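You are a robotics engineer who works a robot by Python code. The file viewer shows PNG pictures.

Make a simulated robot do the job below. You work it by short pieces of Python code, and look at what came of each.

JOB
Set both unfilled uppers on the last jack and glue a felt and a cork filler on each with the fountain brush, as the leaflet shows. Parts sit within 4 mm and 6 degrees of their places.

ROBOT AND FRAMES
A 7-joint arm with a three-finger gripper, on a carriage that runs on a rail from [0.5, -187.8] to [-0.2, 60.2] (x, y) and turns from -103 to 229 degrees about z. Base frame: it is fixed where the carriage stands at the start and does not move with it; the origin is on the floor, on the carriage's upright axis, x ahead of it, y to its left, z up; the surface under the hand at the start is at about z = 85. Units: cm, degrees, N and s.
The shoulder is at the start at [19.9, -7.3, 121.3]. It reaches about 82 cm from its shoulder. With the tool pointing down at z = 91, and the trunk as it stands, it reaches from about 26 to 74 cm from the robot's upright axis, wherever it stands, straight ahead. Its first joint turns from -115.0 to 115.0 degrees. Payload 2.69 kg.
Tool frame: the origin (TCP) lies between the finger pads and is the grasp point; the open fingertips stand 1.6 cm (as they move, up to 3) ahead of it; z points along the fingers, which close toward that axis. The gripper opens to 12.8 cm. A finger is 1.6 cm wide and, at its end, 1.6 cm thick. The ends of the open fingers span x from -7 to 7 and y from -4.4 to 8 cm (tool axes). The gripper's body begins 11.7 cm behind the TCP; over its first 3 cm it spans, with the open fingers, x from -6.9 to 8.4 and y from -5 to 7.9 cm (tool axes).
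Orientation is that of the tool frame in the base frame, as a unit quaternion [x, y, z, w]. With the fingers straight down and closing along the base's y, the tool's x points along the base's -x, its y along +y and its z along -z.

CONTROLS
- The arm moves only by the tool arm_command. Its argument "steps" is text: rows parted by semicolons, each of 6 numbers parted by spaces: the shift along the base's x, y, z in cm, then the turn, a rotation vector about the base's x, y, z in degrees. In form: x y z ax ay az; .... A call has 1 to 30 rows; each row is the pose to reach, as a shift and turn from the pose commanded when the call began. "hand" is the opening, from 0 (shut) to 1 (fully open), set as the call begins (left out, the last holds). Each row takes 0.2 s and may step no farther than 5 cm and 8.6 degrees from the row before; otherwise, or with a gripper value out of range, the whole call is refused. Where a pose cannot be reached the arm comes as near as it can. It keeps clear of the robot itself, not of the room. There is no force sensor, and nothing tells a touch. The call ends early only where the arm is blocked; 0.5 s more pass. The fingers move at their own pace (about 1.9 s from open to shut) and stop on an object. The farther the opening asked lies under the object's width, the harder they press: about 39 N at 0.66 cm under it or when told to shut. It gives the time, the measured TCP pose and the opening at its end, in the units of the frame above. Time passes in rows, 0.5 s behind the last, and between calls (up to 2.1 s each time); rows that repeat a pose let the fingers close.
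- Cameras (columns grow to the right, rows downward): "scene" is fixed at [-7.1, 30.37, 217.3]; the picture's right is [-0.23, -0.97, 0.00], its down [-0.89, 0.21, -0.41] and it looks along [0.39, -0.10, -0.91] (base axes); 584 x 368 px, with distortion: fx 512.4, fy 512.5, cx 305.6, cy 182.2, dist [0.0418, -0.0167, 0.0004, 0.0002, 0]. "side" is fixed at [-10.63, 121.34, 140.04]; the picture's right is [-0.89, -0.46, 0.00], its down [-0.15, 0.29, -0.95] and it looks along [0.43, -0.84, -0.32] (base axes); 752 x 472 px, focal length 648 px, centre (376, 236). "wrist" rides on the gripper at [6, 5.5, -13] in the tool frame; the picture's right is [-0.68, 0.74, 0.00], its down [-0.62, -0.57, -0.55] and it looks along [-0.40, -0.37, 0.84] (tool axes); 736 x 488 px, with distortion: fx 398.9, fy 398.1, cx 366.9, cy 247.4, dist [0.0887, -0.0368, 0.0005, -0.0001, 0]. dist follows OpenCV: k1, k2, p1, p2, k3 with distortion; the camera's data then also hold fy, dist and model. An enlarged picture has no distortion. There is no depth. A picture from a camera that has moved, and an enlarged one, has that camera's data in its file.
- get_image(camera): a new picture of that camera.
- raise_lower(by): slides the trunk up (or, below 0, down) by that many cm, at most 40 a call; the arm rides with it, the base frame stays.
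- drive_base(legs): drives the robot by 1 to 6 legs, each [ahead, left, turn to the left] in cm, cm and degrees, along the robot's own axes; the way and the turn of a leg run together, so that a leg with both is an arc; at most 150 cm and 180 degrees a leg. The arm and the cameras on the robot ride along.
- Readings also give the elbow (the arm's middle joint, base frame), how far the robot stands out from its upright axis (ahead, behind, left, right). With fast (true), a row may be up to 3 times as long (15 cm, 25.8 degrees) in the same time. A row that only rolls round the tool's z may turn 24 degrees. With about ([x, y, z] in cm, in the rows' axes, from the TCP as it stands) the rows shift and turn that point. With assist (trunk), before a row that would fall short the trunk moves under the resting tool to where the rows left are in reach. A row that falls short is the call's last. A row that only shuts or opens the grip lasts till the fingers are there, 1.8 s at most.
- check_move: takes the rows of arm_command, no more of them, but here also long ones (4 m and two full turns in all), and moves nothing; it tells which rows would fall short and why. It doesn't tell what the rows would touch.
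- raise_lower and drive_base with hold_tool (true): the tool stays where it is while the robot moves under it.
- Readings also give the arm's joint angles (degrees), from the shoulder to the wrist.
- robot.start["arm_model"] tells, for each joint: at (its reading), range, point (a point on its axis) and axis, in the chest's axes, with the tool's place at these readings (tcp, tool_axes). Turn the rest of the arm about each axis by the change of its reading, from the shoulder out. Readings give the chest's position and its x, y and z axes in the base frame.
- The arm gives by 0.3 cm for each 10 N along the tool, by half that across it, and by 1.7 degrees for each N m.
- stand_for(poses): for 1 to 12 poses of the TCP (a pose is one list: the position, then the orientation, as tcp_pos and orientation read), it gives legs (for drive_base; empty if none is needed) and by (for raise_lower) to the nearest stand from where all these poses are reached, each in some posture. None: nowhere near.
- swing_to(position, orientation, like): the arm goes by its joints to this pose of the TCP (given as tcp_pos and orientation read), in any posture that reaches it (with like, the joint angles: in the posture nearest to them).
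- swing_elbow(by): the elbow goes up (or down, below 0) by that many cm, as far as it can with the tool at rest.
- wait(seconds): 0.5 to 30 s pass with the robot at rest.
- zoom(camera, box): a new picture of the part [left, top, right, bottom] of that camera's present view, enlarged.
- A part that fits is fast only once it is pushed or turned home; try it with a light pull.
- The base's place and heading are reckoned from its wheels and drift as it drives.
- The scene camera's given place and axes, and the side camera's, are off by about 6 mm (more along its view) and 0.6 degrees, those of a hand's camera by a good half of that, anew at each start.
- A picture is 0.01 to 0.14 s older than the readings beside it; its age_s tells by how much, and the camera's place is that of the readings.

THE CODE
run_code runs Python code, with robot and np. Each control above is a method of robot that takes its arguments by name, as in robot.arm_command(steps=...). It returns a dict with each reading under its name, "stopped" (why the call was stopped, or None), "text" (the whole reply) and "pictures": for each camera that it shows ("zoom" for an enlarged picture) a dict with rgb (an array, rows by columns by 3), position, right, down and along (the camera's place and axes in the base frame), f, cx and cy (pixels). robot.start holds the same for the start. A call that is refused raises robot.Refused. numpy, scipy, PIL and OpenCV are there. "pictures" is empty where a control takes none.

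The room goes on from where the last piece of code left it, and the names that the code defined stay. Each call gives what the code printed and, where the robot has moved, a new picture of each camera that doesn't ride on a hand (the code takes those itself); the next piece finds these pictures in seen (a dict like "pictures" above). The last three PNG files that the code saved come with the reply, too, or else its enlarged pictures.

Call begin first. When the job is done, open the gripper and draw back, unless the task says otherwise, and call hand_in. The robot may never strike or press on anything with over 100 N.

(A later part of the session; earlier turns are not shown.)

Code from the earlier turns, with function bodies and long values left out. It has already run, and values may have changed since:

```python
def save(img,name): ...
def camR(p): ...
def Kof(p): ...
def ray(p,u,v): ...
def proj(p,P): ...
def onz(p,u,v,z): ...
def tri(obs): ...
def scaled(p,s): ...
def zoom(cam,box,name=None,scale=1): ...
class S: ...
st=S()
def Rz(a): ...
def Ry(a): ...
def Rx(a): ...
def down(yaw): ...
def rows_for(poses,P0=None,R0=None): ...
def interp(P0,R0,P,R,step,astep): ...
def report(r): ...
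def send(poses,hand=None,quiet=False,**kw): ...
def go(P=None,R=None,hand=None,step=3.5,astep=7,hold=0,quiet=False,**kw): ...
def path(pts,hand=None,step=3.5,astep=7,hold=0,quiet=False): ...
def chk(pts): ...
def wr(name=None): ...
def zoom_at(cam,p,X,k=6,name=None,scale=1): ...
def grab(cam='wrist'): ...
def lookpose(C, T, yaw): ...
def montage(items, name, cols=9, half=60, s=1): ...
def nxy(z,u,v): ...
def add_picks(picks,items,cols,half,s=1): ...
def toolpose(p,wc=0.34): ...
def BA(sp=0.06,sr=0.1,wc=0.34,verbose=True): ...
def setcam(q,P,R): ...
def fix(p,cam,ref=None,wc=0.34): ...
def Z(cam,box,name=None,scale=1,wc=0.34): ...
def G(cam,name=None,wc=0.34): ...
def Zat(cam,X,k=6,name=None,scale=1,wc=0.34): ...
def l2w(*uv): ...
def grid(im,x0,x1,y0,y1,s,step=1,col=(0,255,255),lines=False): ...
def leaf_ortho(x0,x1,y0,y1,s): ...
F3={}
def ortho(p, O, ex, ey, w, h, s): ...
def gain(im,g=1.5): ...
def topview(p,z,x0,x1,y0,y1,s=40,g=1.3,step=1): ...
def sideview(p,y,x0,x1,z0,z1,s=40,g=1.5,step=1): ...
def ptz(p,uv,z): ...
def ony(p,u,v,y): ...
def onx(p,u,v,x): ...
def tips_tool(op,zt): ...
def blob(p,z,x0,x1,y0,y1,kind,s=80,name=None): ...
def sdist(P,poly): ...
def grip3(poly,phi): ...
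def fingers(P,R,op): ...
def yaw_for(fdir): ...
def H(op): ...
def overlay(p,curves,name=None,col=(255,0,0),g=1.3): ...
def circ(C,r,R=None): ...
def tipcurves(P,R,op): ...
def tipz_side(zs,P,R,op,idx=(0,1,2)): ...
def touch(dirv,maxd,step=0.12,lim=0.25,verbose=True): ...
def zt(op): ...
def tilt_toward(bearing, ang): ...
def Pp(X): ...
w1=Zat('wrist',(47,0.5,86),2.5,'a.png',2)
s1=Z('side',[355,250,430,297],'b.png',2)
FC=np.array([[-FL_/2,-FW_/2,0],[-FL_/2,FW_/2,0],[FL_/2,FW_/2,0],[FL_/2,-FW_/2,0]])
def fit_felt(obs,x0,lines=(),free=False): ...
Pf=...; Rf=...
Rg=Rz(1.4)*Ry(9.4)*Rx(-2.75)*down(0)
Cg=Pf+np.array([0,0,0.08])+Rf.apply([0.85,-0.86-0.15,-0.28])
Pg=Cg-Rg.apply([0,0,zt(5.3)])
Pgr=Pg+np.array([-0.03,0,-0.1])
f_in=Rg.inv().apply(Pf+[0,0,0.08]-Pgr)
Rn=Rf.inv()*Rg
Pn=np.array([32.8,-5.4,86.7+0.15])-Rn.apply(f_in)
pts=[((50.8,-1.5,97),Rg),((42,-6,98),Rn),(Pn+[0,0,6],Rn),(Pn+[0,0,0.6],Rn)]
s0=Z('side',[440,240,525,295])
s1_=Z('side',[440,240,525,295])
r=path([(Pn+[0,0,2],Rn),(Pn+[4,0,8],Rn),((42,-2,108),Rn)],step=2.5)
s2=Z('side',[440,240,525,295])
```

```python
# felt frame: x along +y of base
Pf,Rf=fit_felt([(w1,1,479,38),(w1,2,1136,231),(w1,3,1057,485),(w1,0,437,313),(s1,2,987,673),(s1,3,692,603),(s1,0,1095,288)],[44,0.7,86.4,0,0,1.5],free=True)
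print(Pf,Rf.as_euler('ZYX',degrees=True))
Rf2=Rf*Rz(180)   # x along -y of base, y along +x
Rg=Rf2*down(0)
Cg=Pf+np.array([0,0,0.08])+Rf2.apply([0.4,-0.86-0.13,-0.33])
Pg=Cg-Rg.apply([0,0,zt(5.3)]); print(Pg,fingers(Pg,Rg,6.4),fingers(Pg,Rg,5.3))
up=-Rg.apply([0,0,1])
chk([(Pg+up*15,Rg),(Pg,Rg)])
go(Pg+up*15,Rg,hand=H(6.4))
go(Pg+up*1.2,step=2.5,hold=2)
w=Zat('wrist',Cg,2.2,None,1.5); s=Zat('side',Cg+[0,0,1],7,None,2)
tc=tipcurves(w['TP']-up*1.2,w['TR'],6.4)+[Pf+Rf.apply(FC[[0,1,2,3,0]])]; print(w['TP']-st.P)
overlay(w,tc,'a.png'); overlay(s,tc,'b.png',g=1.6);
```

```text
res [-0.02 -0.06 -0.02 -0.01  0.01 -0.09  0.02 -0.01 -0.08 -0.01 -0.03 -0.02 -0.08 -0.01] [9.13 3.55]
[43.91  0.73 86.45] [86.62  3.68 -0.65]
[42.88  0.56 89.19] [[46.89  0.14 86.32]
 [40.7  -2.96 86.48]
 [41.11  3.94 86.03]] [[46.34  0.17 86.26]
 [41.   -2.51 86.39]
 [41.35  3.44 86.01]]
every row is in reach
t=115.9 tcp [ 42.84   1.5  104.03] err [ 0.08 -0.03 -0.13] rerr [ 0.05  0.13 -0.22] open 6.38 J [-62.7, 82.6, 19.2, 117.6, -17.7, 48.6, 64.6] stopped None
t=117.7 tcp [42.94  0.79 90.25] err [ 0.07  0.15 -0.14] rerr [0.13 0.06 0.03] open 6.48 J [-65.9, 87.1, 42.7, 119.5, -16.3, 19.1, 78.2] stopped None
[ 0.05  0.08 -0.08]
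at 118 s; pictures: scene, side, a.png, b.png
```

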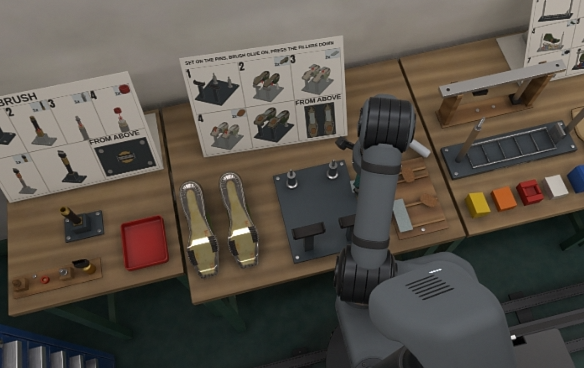

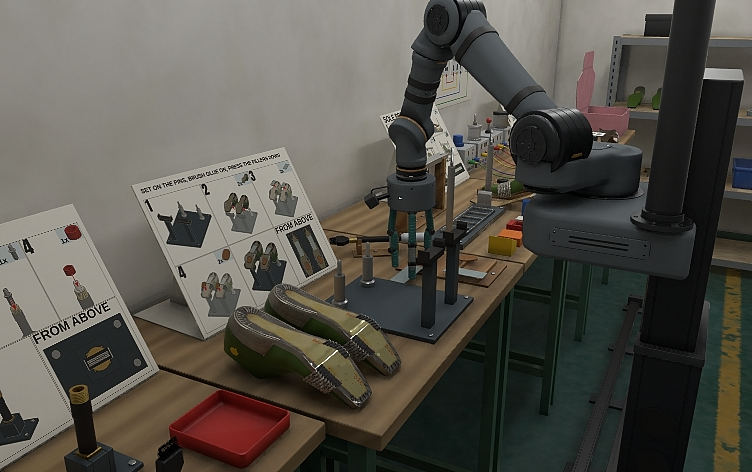

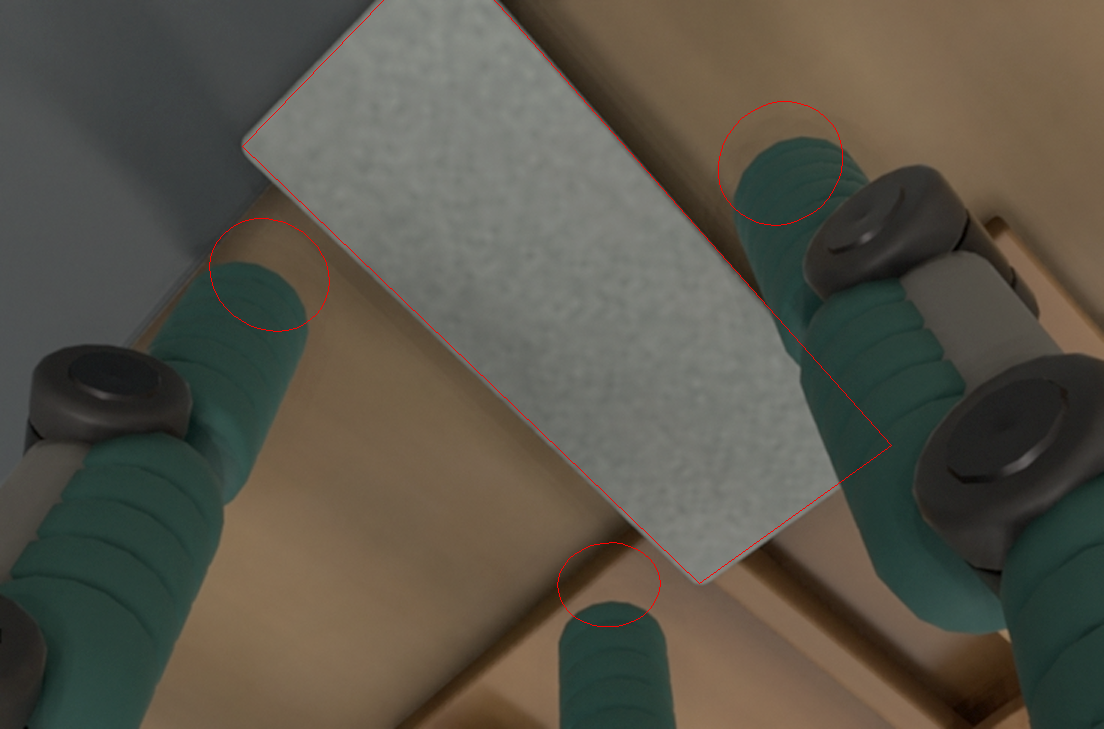

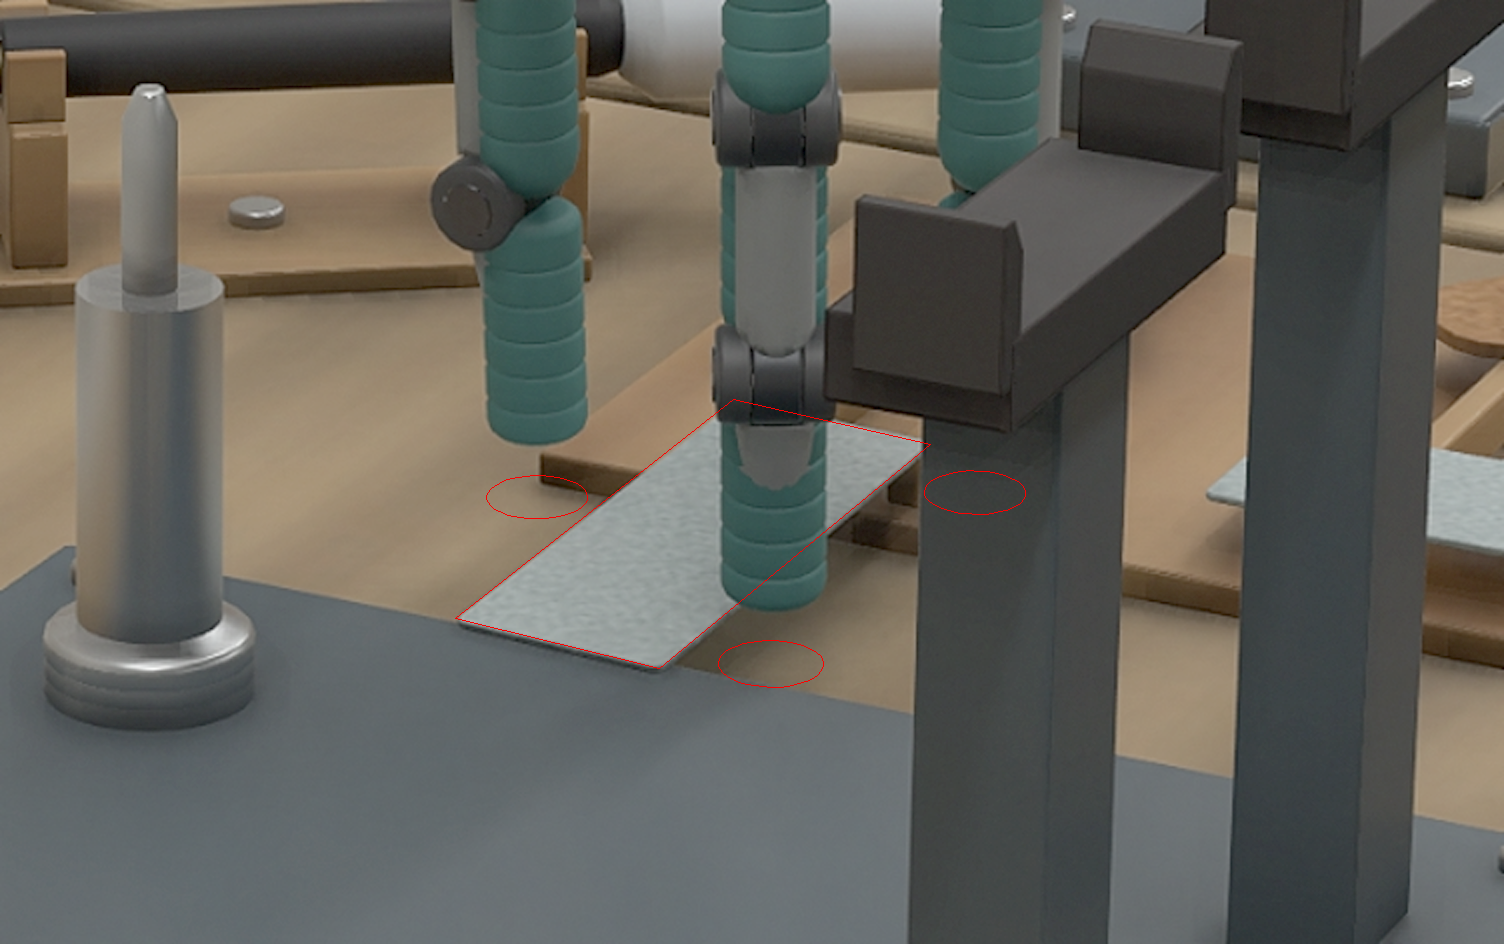

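```python
Pgr=Pg+np.array([-0.03,-0.2,0.03])
go(Pgr,step=0.5,hold=2)
go(hand=H(4.95),hold=4)
s1_=Zat('side',Cg+[0,0,1],7,None,1)
go(st.P+[0,0,1.5],step=0.5,hold=1)
s2=Zat('side',Cg+[0,0,1],7,None,1)
w=Zat('wrist',Cg+[0,0,1.5],2.2,'b.png',1.5)
save(gain(np.hstack([s1_['rgb'],s2['rgb']]),1.6),'a.png')
```

```text
t=118.7 tcp [42.86  0.42 89.22] err [ 0.01  0.06 -0.  ] rerr [0.13 0.06 0.03] open 6.48 J [-65.9, 87.7, 44.9, 118.8, -16.9, 17.2, 79.2] stopped None
t=120.1 tcp [42.87  0.42 89.22] err [ 0.02  0.06 -0.  ] rerr [0.05 0.14 0.03] open 5.34 J [-65.9, 87.8, 44.9, 118.8, -16.9, 17.2, 79.3] stopped None
t=121.2 tcp [42.98  0.51 90.64] err [ 0.13  0.15 -0.08] rerr [0.05 0.14 0.03] open 5.34 J [-65.2, 87.0, 41.9, 119.8, -16.0, 19.5, 77.2] stopped None
at 121 s; pictures: scene, side, b.png, a.png
```

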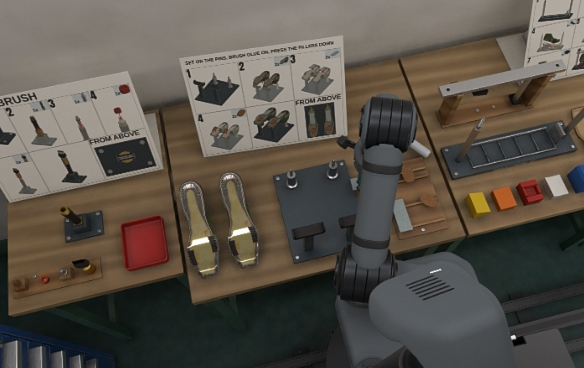

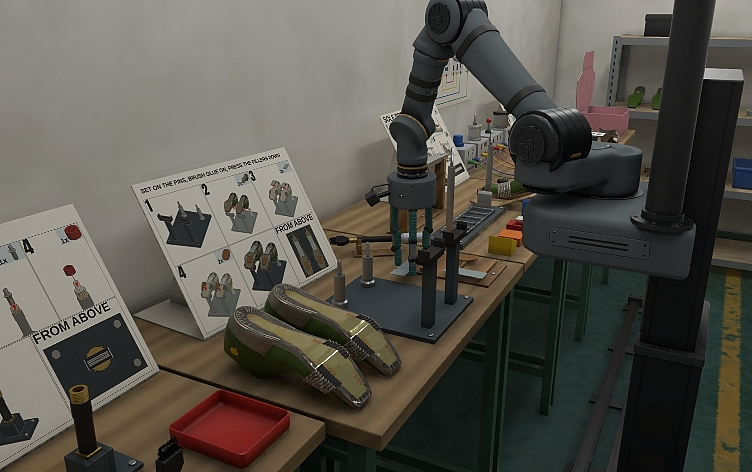

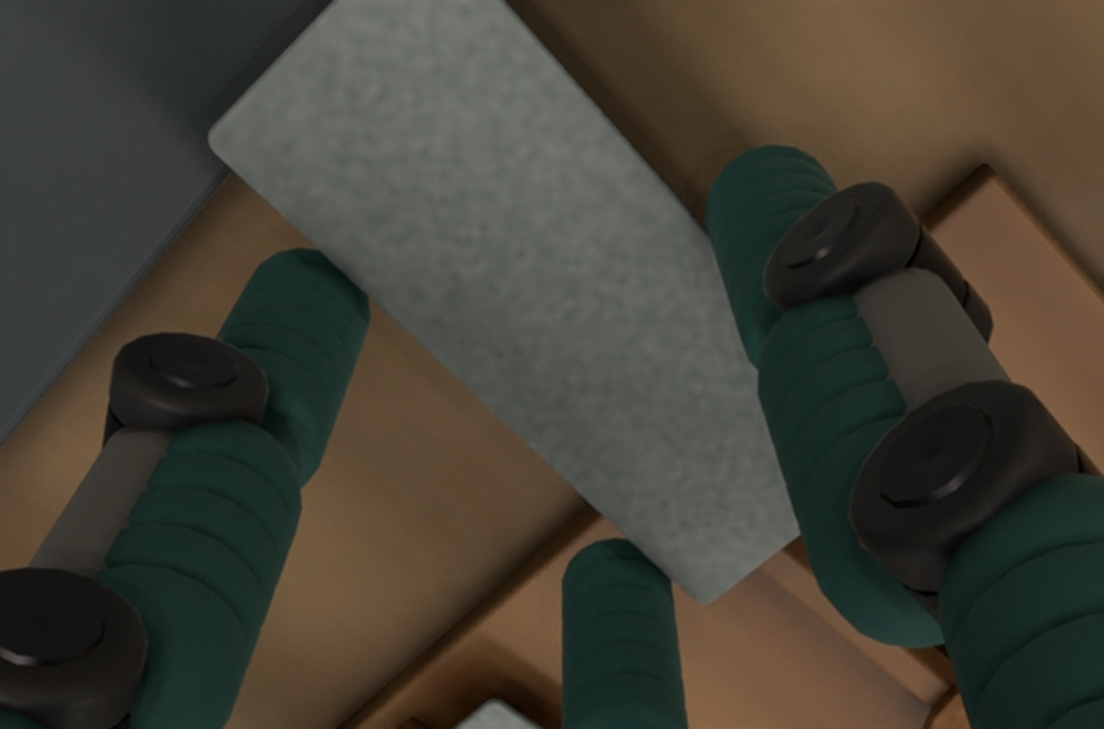

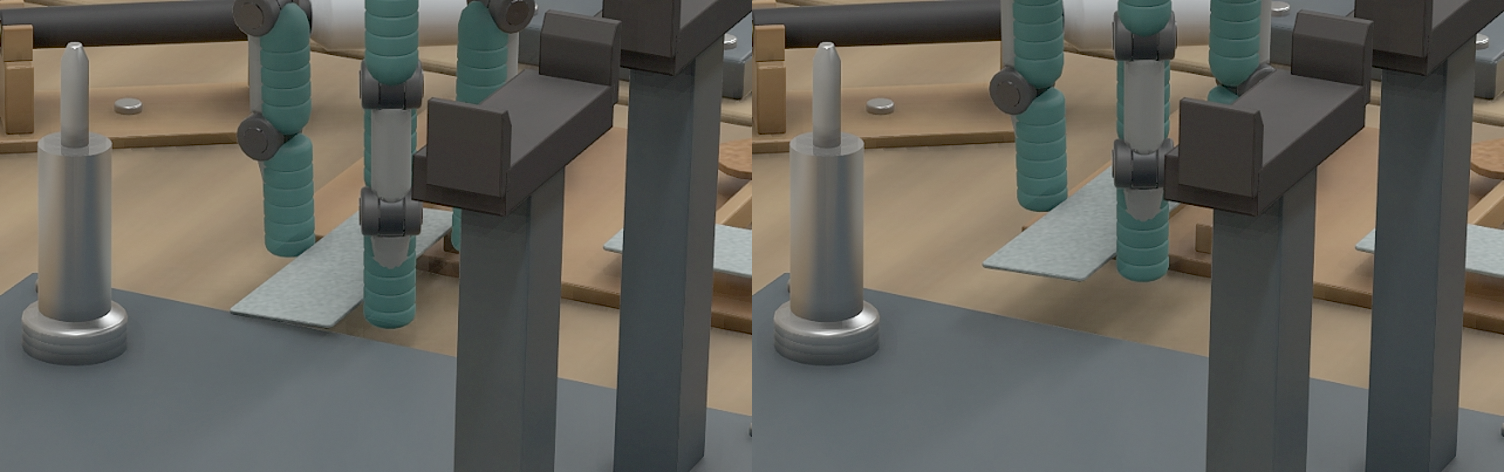

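```python
f_in=Rg.inv().apply(Pf+[0,0,0.08]-Pgr); print(f_in)
Rn=down(0)
Pn=np.array([43.62,-5.15-0.86,86.7+0.15+f_in[2]]); print(Pn)
pts=[((43,-1,97),Rg),(Pn+[0,0,7],Rn),(Pn+[0,0,0.7],Rn)]
r=chk(pts)
if 'every row' in r['text']:
    path(pts[:2],step=2,astep=6); go(*pts[2],step=1.5,hold=1)
w=G('wrist'); w=Z('wrist',[200,20,560,320],None,1.5); overlay(w,tipcurves(w['TP']-[0,0,0.7],w['TR'],6.3),'a.png');
```

```text
[0.6  1.01 2.67]
[43.62 -6.01 89.52]
every row is in reach
t=125.7 tcp [43.57 -5.99 96.47] err [-0.05  0.02 -0.05] rerr [-0.   -0.    0.11] open 5.34 J [-41.3, 73.7, 29.6, 124.4, -7.6, 30.1, -40.3] stopped None
t=127.2 tcp [43.47 -6.04 90.16] err [-0.15 -0.03 -0.06] rerr [0. 0. 0.] open 5.26 J [-42.8, 75.3, 41.4, 124.0, -4.3, 16.9, -36.8] stopped None
at 127 s; pictures: scene, side, a.png
```

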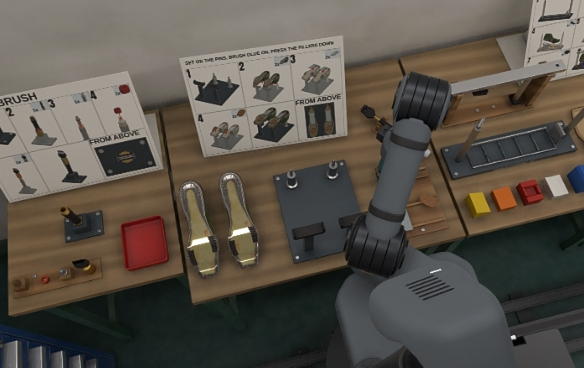

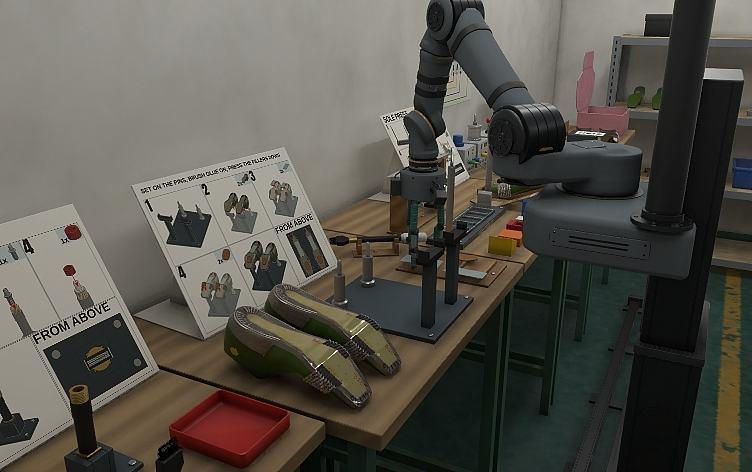

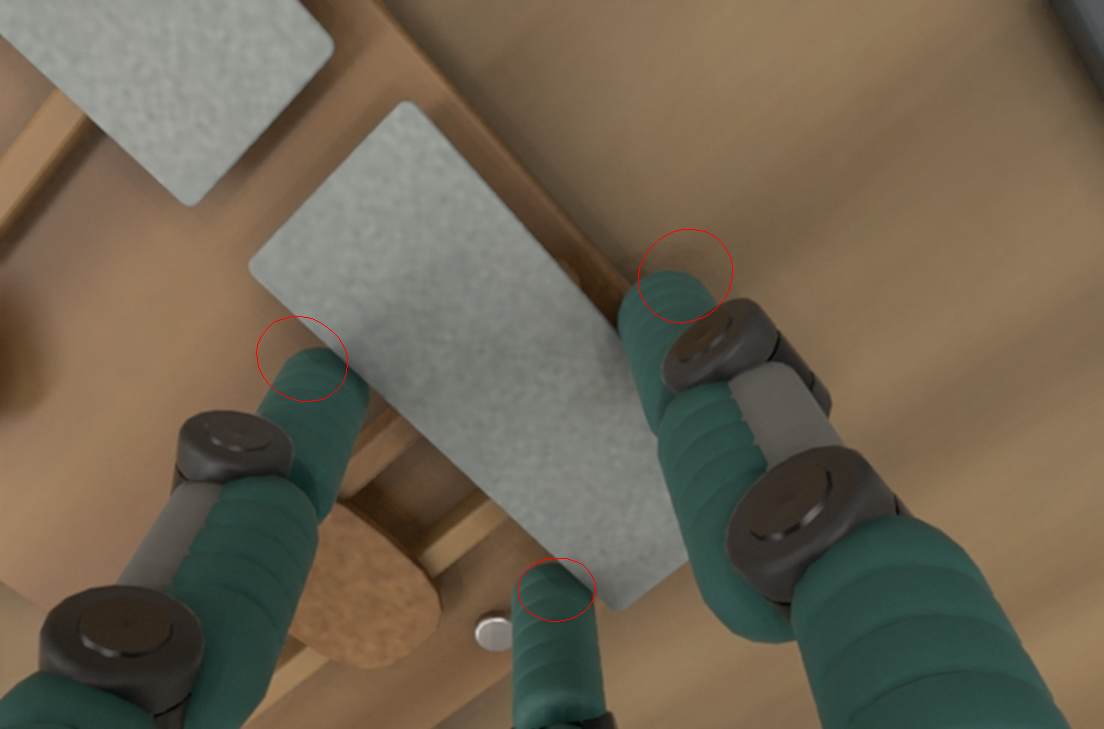

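```python
go(Pn+[0.08,0,0.06],step=0.3,hold=1)
go(hand=H(6.3),hold=3)
go(Pn+[0,0,5],step=2,quiet=True)
go((41,-3,108),down(-25),hand=1,hold=2)
w=G('wrist','a.png'); RK=Z('wrist',[150,20,480,290],None,2)
save(topview(RK,86.87,26,50,-19,1,45),'b.png')
```

```text
t=128.1 tcp [43.71 -5.93 89.49] err [ 0.01  0.08 -0.09] rerr [0.   0.   0.11] open 5.26 J [-42.9, 75.2, 42.8, 123.5, -4.0, 15.9, -36.5] stopped None
t=129.3 tcp [43.69 -5.94 89.52] err [-0.01  0.07 -0.06] rerr [0. 0. 0.] open 6.28 J [-42.9, 75.3, 42.7, 123.5, -4.0, 15.9, -36.5] stopped None
t=132.0 tcp [ 41.04  -2.97 107.95] err [ 0.04  0.03 -0.05] rerr [-0.09  0.14  0.18] open 12.78 J [-41.9, 71.6, 7.1, 124.3, -15.4, 56.7, -19.7] stopped None
at 132 s; pictures: scene, side, a.png, b.png
```

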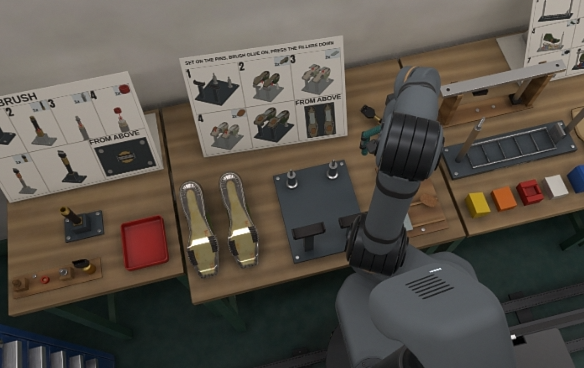

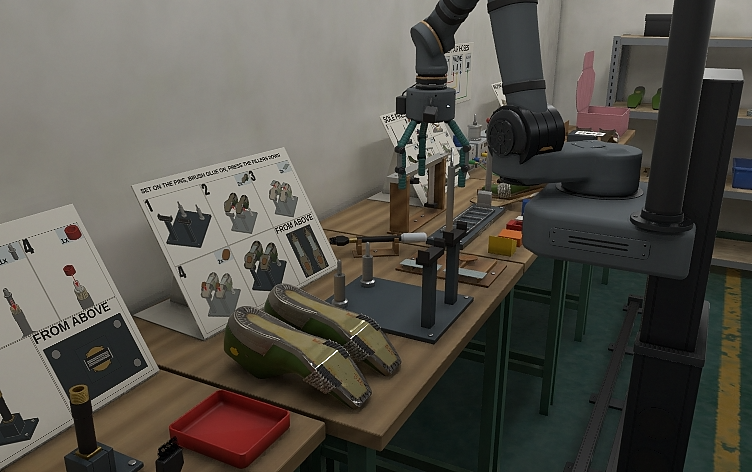

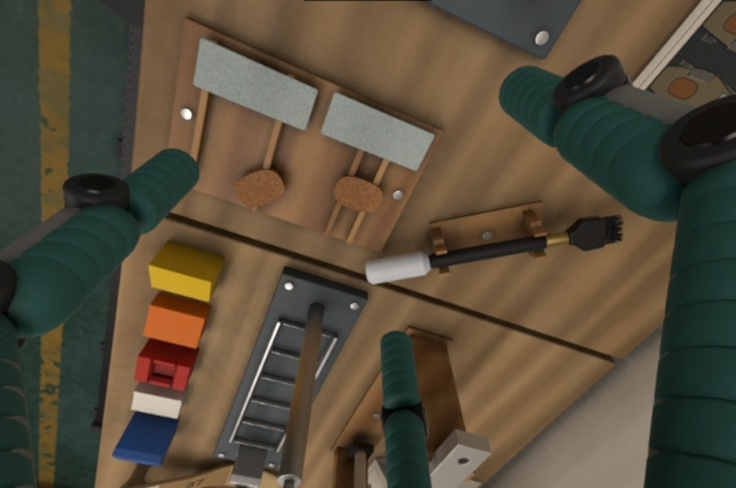

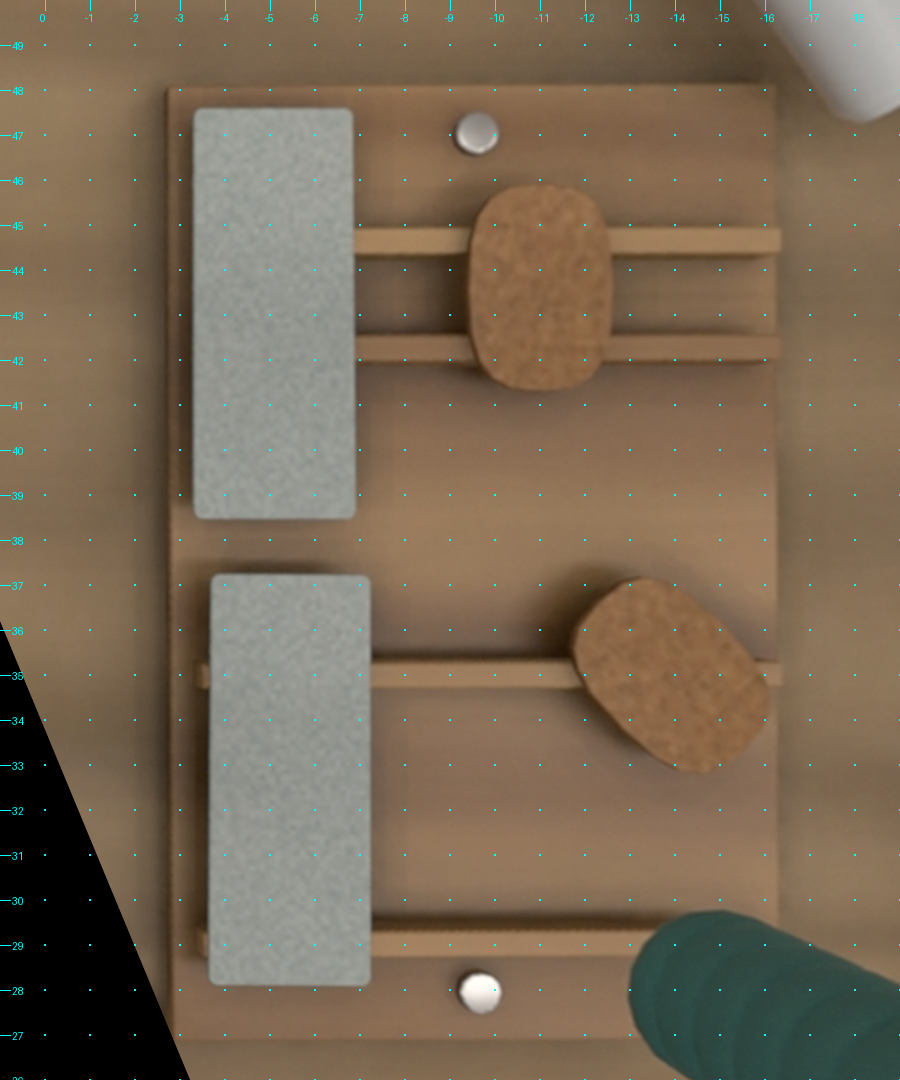

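```python
TH=26.0
Rs_tab=Ry(-TH)   # shoe frame on the table
Hole={'A':np.array([52.47,37.27,87.17]),'B':np.array([52.45,47.79,87.16])}
MOD={k:np.mean([Rs_tab.inv().apply(F3[s][k]-Hole[s]) for s in 'AB'],0) for k in F3['A']}
for k in MOD: print(k,MOD[k],MOD[k][0]+49,MOD[k][1]+21.03)
Rg=Ry(-15)*down(0); up=-Rg.apply([0,0,1]); print(up)
PgA=np.array([44.74,37.27-1.47,92.08])
pts=[((44,15,112),down(0)),(PgA+up*16,Rg),(PgA+up*6,Rg),(PgA,Rg)]
chk(pts)
path(pts[:2],hand=H(11.2)); go(*pts[2],step=2.5,hold=2)
w=G('wrist'); w=Z('wrist',[60,0,660,400],None,2)
tc=tipcurves(w['TP']-up*4,w['TR'],11.2)+[[F3['A'][k]] for k in F3['A']]
overlay(w,tc,'a.png'); s=Z('side',[215,200,430,415],'b.png',2)
```

```text
s1 [-11.29  -2.    11.12] 37.71356430942945 19.03027522959583
s2 [-15.51  -2.45  11.11] 33.49287781433916 18.576953383819962
s3 [-13.72   2.05  11.4 ] 35.28068414846102 23.075174140725178
s4 [-17.81   1.9   10.65] 31.18784418266854 22.927031699763678
e1 [-6.01 -2.31  9.84] 42.98594739787294 18.724826898161716
e2 [-6.01  1.74  9.85] 42.991568791110076 22.76562095691236
p1 [-0.39 -1.22  8.52] 48.611061590925345 19.812964466733845
p2 [-0.41  1.22  8.51] 48.594087240078295 22.25277955010047
h [1.43 0.03 8.17] 50.42724662419622 21.06121483378226
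[-0.26 -0.    0.97]
every row is in reach
t=135.2 tcp [ 40.61  35.78 107.39] err [ 0.01 -0.02 -0.14] rerr [-0.01  0.07  0.11] open 11.2 J [-85.5, 47.8, 19.3, 110.3, -26.4, 45.7, 36.1] stopped None
t=136.6 tcp [43.22 35.91 97.85] err [ 0.03  0.11 -0.03] rerr [0.08 0.07 0.24] open 11.2 J [-86.1, 51.1, 35.0, 111.1, -28.9, 26.7, 47.6] stopped None
at 137 s; pictures: scene, side, a.png, b.png
```

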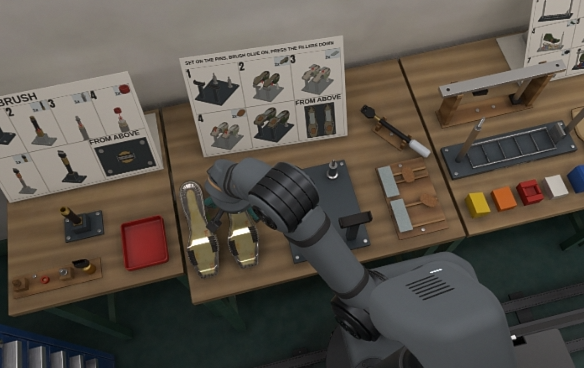

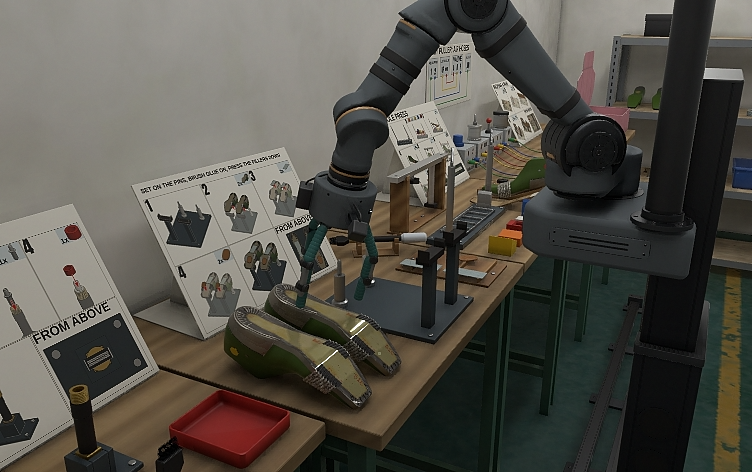

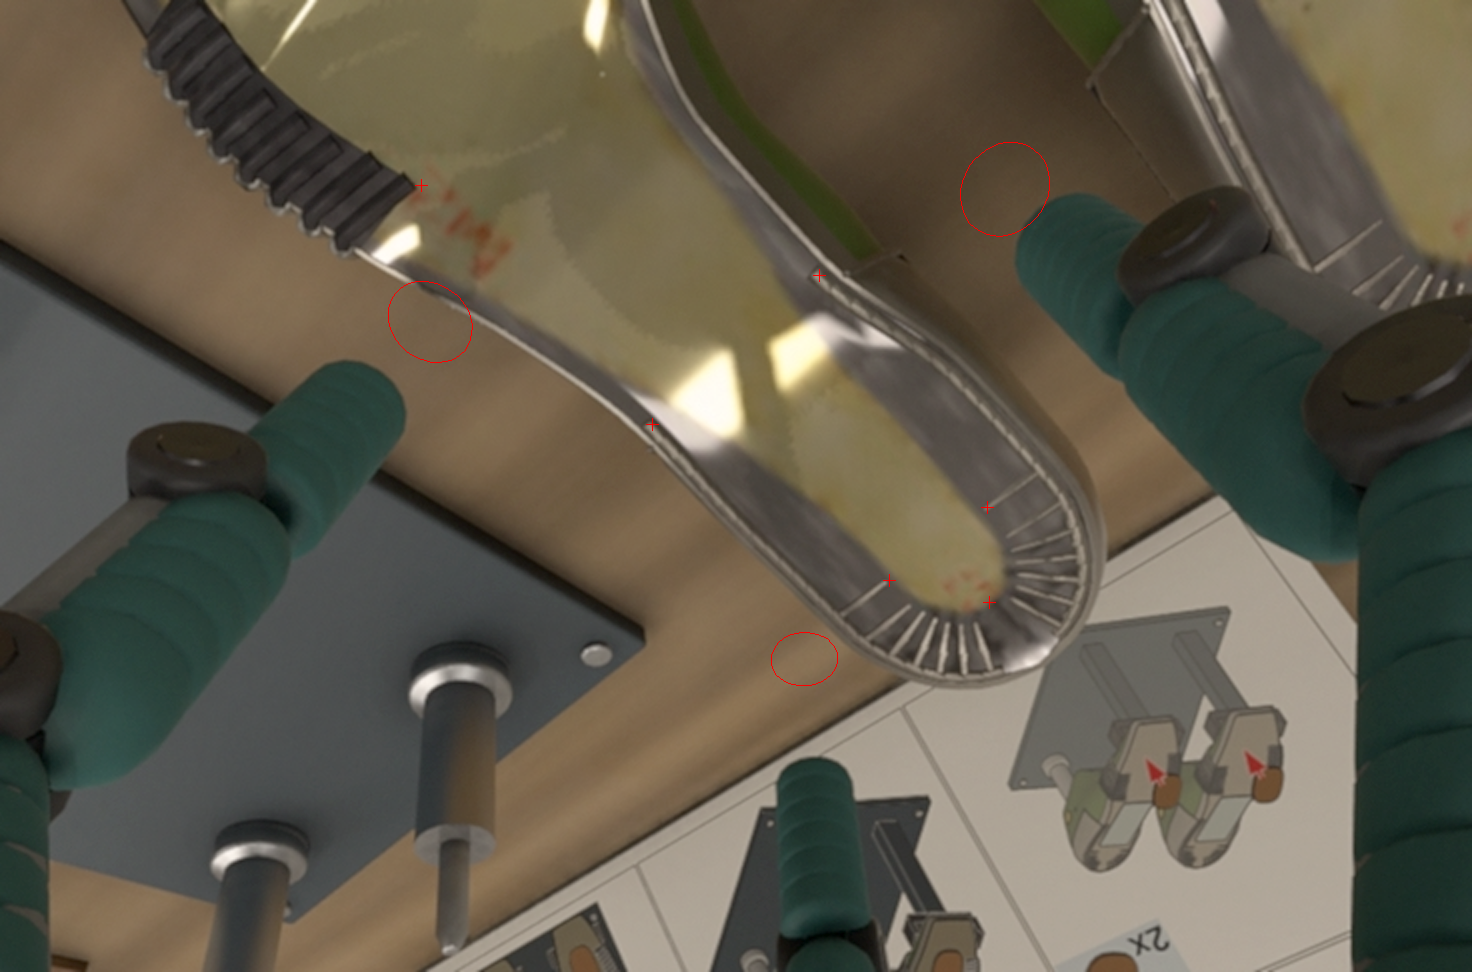

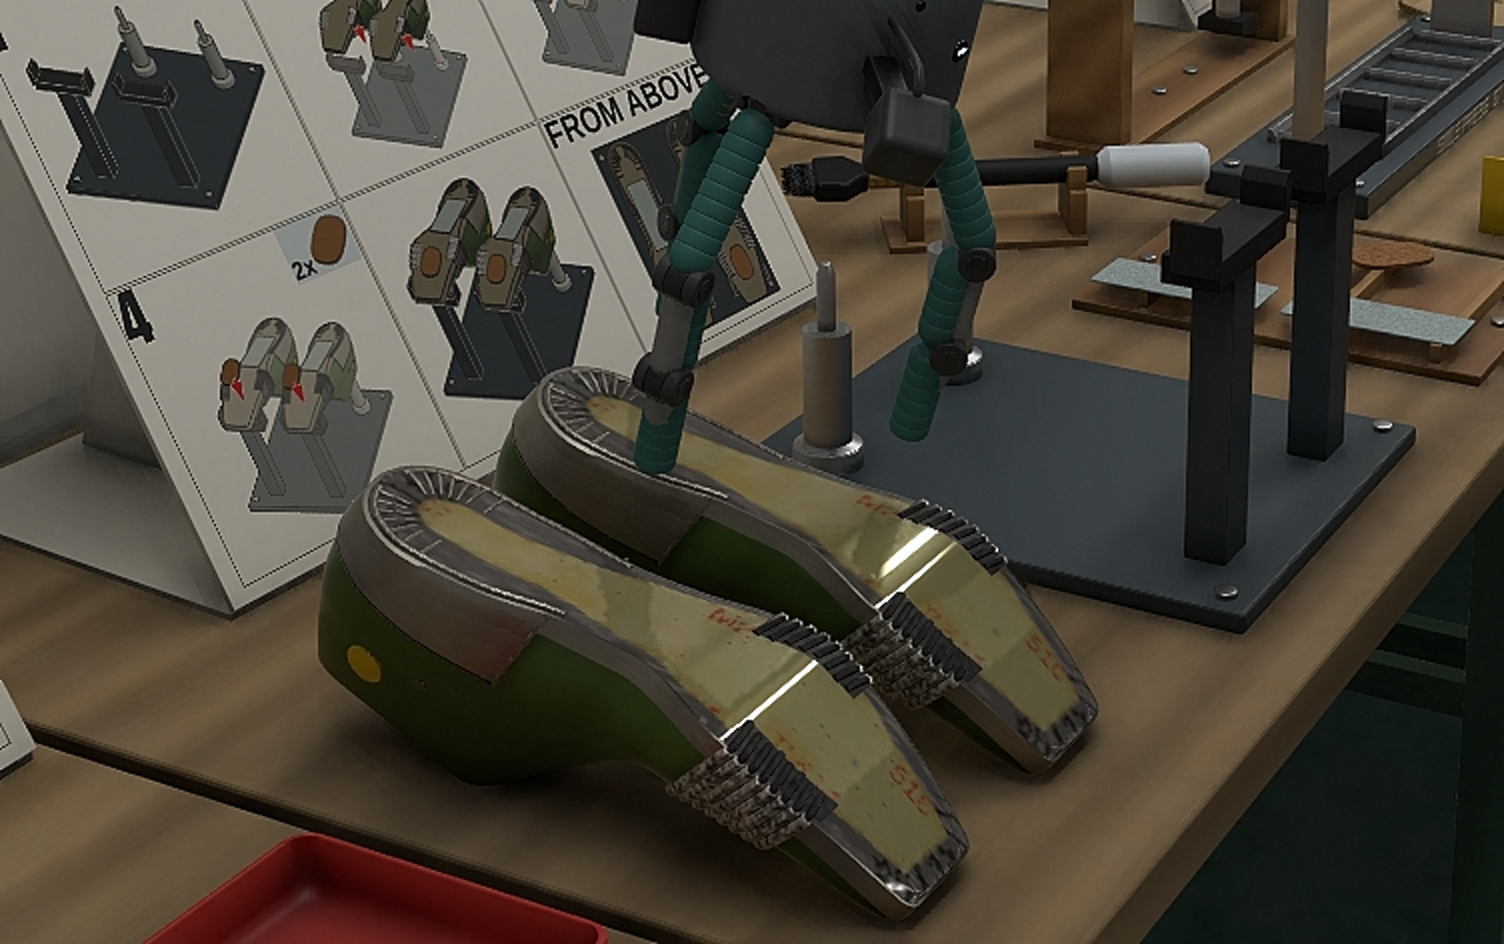

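```python
go(PgA-[0,0.05,0],Rg,step=1.5,hold=1)
s0=Z('side',[235,240,410,400])
go(hand=H(9.4),hold=2)
go(hand=H(7.8),hold=5)
s1_=Z('side',[235,240,410,400]); save(gain(np.hstack([s0['rgb'],s1_['rgb']]),1.4),'b.png')
w=Z('wrist',[60,0,660,400],None,2)
overlay(w,[[F3['A'][k]] for k in F3['A']],'a.png');
```

```text
t=138.1 tcp [44.9  35.84 92.15] err [0.16 0.09 0.07] rerr [-0.03  0.07  0.23] open 11.2 J [-87.8, 54.7, 45.9, 106.8, -34.3, 19.2, 55.6] stopped None
t=139.2 tcp [44.89 35.79 92.15] err [0.15 0.04 0.07] rerr [0.08 0.07 0.24] open 9.39 J [-87.9, 54.8, 45.9, 106.9, -34.3, 19.1, 55.6] stopped None
t=141.2 tcp [44.87 35.82 92.18] err [0.13 0.07 0.1 ] rerr [ 0.21 -0.17  0.14] open 8.44 J [-87.9, 54.9, 45.8, 107.1, -34.2, 18.9, 55.6] stopped None
at 141 s; pictures: scene, side, b.png, a.png
```

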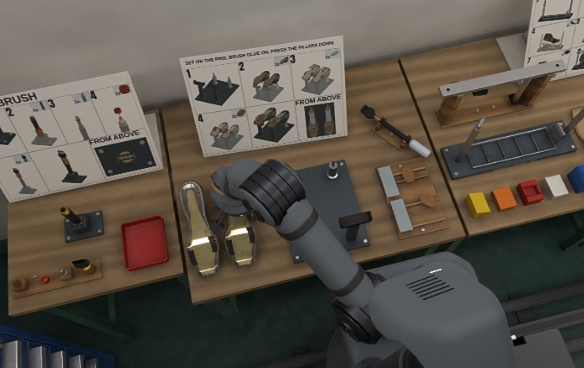

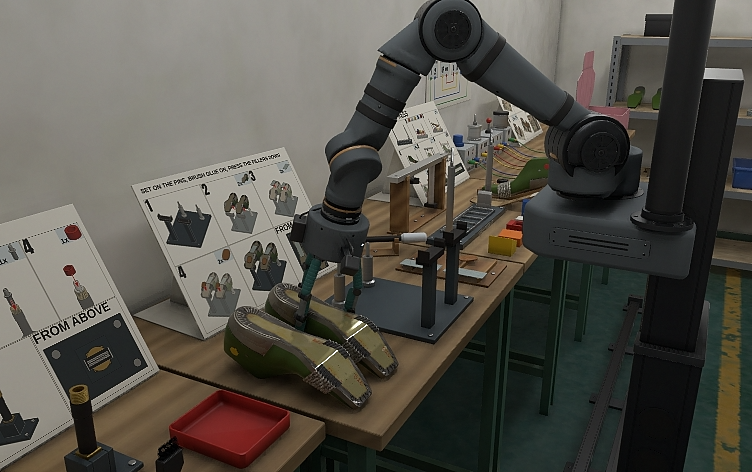

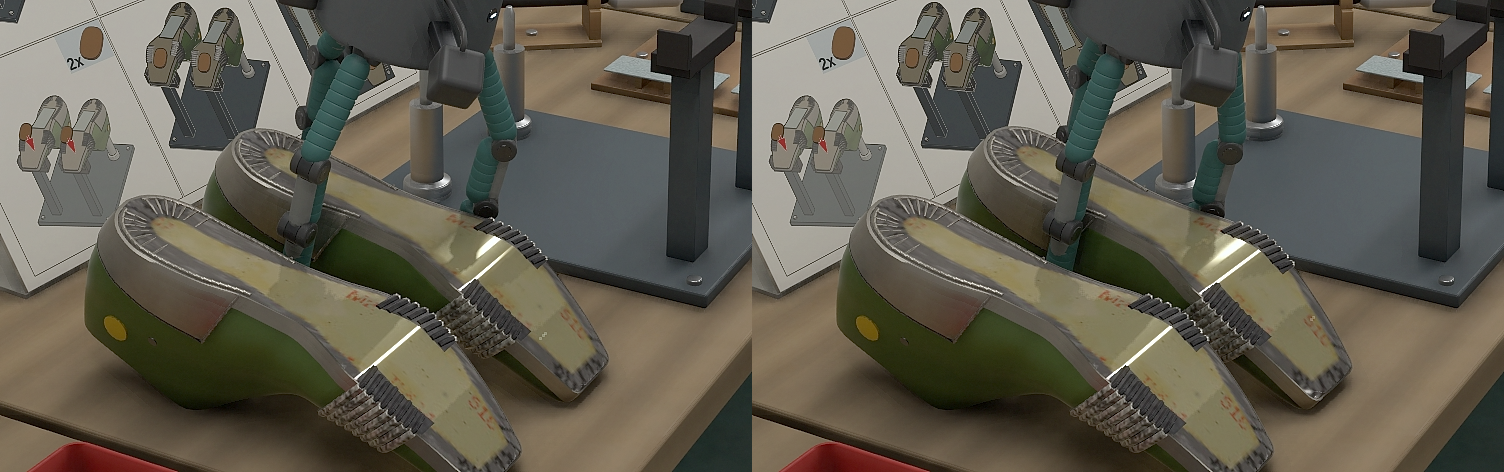

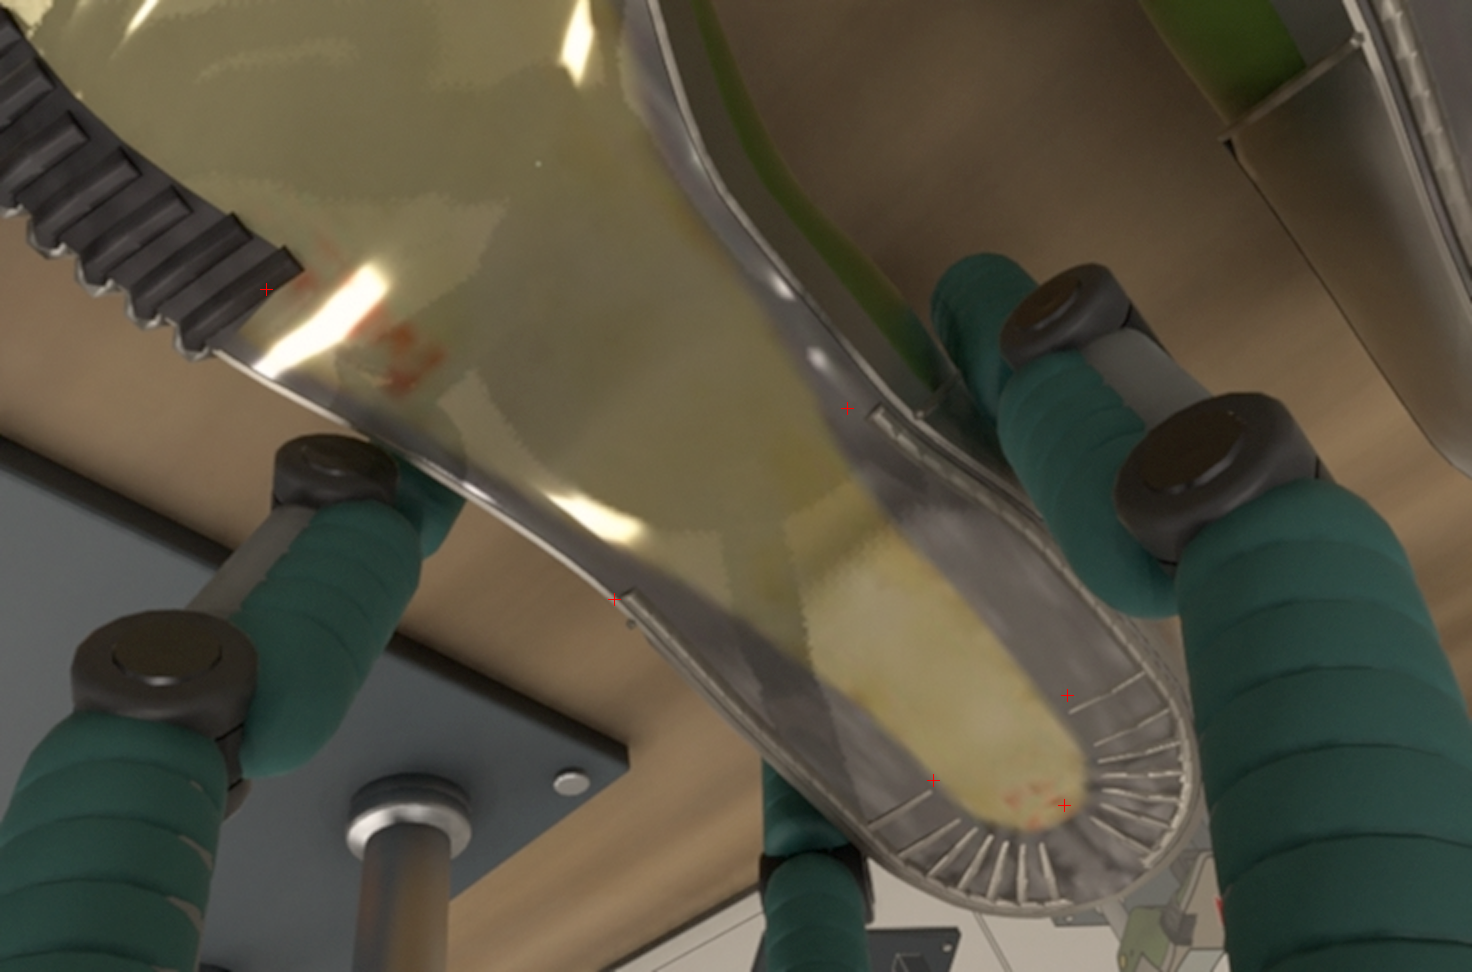

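```python
wa=Z('wrist',[60,0,660,400])
go(st.P+[0,0,3],step=0.75,hold=1)
wb=Z('wrist',[60,0,660,400])
s=Z('side',[215,200,430,415],'b.png',2)
save(np.hstack([wa['rgb'],wb['rgb']]),'a.png')
```

```text
t=142.7 tcp [44.77 35.73 94.91] err [ 0.03 -0.02 -0.17] rerr [-0.04 -0.29  0.34] open 8.44 J [-85.3, 51.6, 40.4, 108.8, -31.0, 22.9, 50.6] stopped None
at 143 s; pictures: scene, side, b.png, a.png
```

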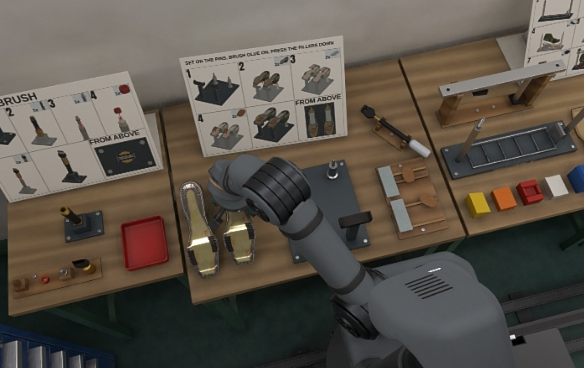

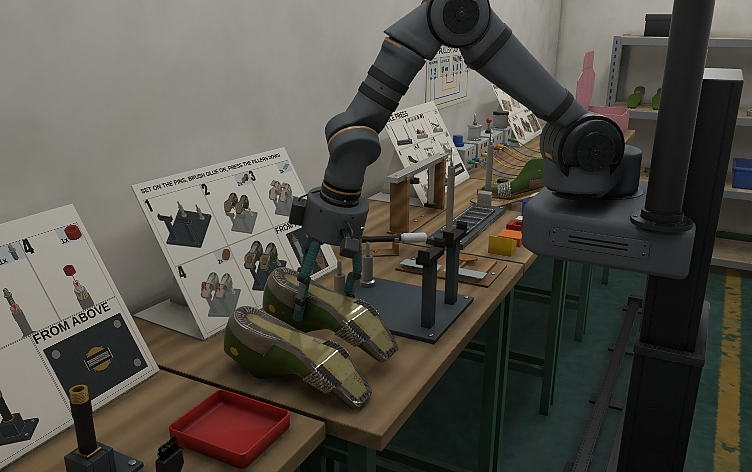

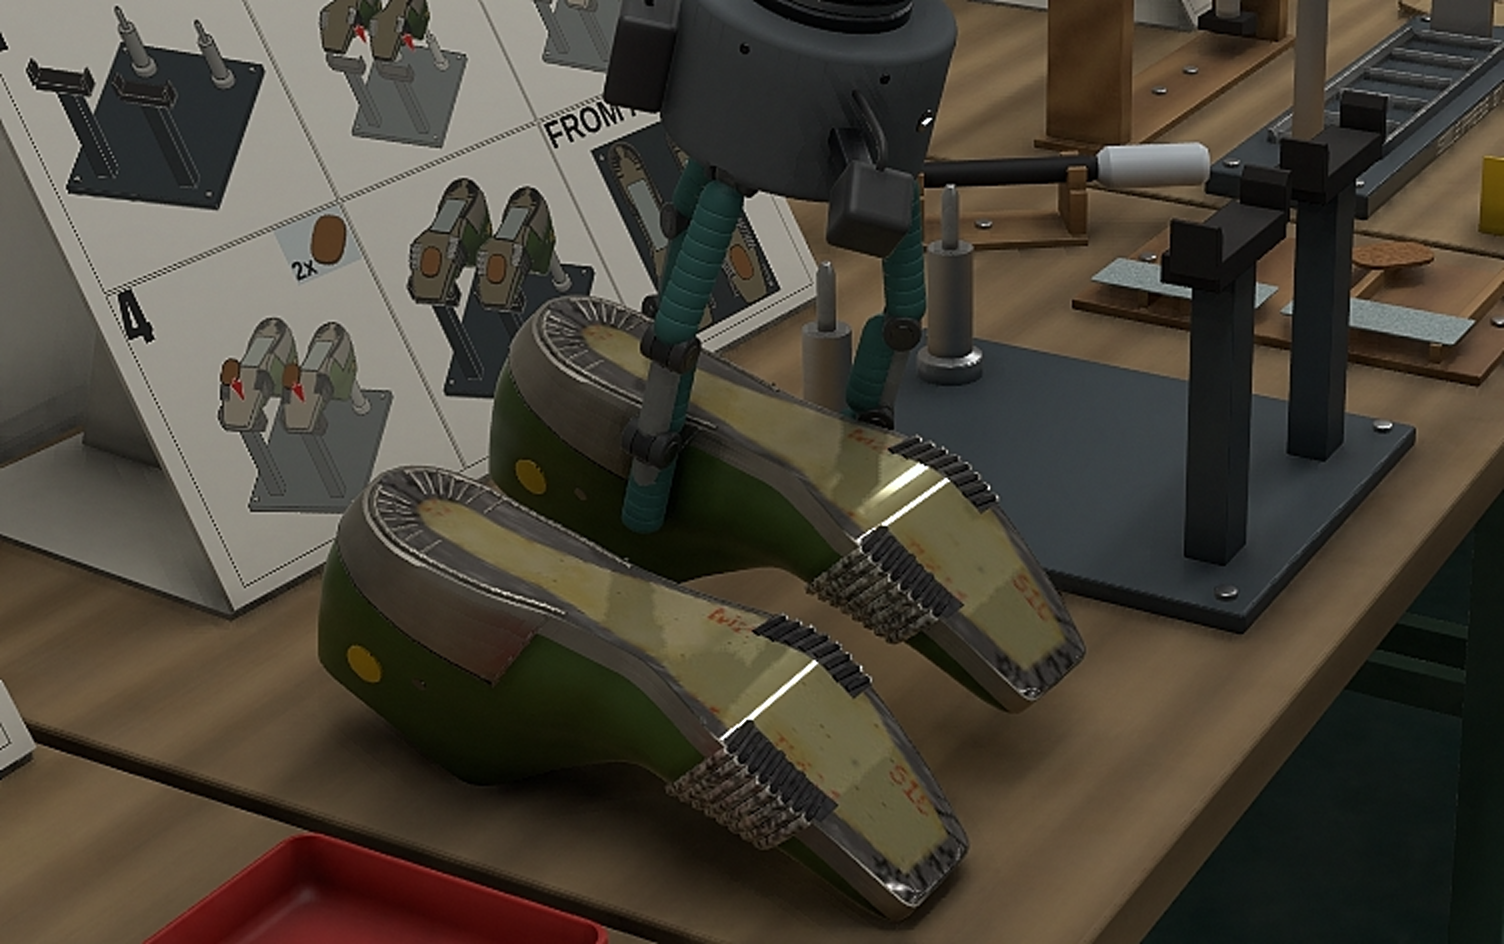

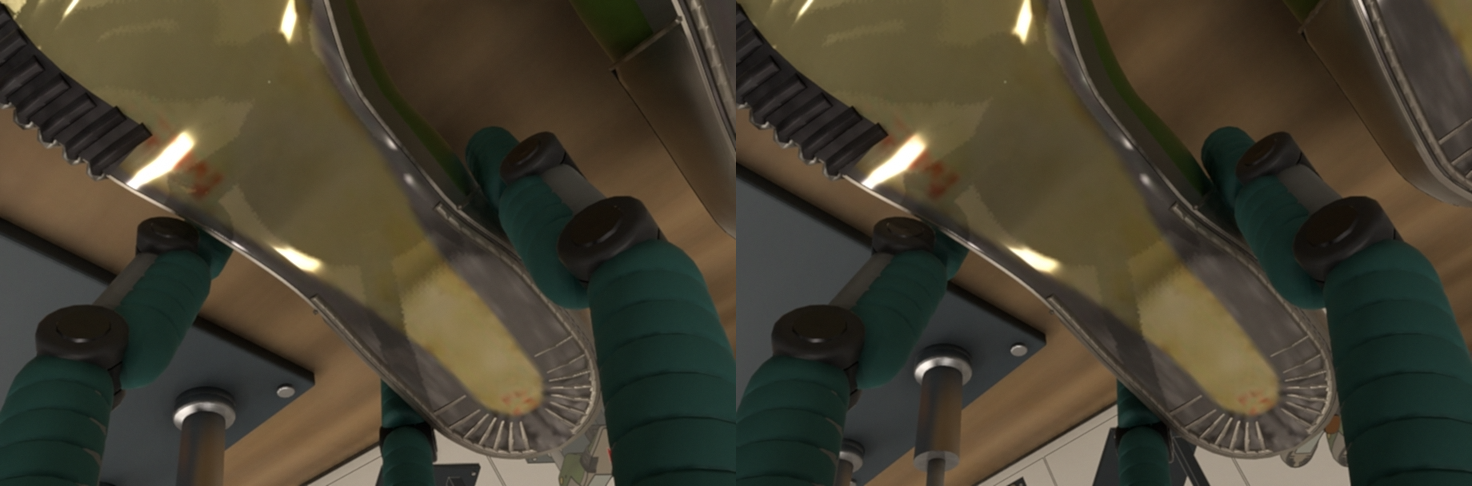

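```python
Rl=Ry(11)*down(0)
pts=[((45,35.5,106),Rg),((47,35,116),Rl)]
chk(pts)
path(pts,step=2,astep=4,hold=2)
X=st.P+[-4,1,-1]
A1w=Z('wrist',[60,0,660,400],'a.png',2); A1s=Zat('side',X,3,'b.png',2); A1c=Zat('scene',X,3,'c.png',2)
```

```text
every row is in reach
t=146.5 tcp [ 47.03  34.99 115.96] err [ 0.03 -0.01 -0.04] rerr [-0.12 -0.22 -0.1 ] open 8.44 J [-50.6, 18.4, 34.9, 60.6, -32.3, 114.8, -5.7] stopped None
at 147 s; pictures: scene, side, a.png, b.png, c.png
```

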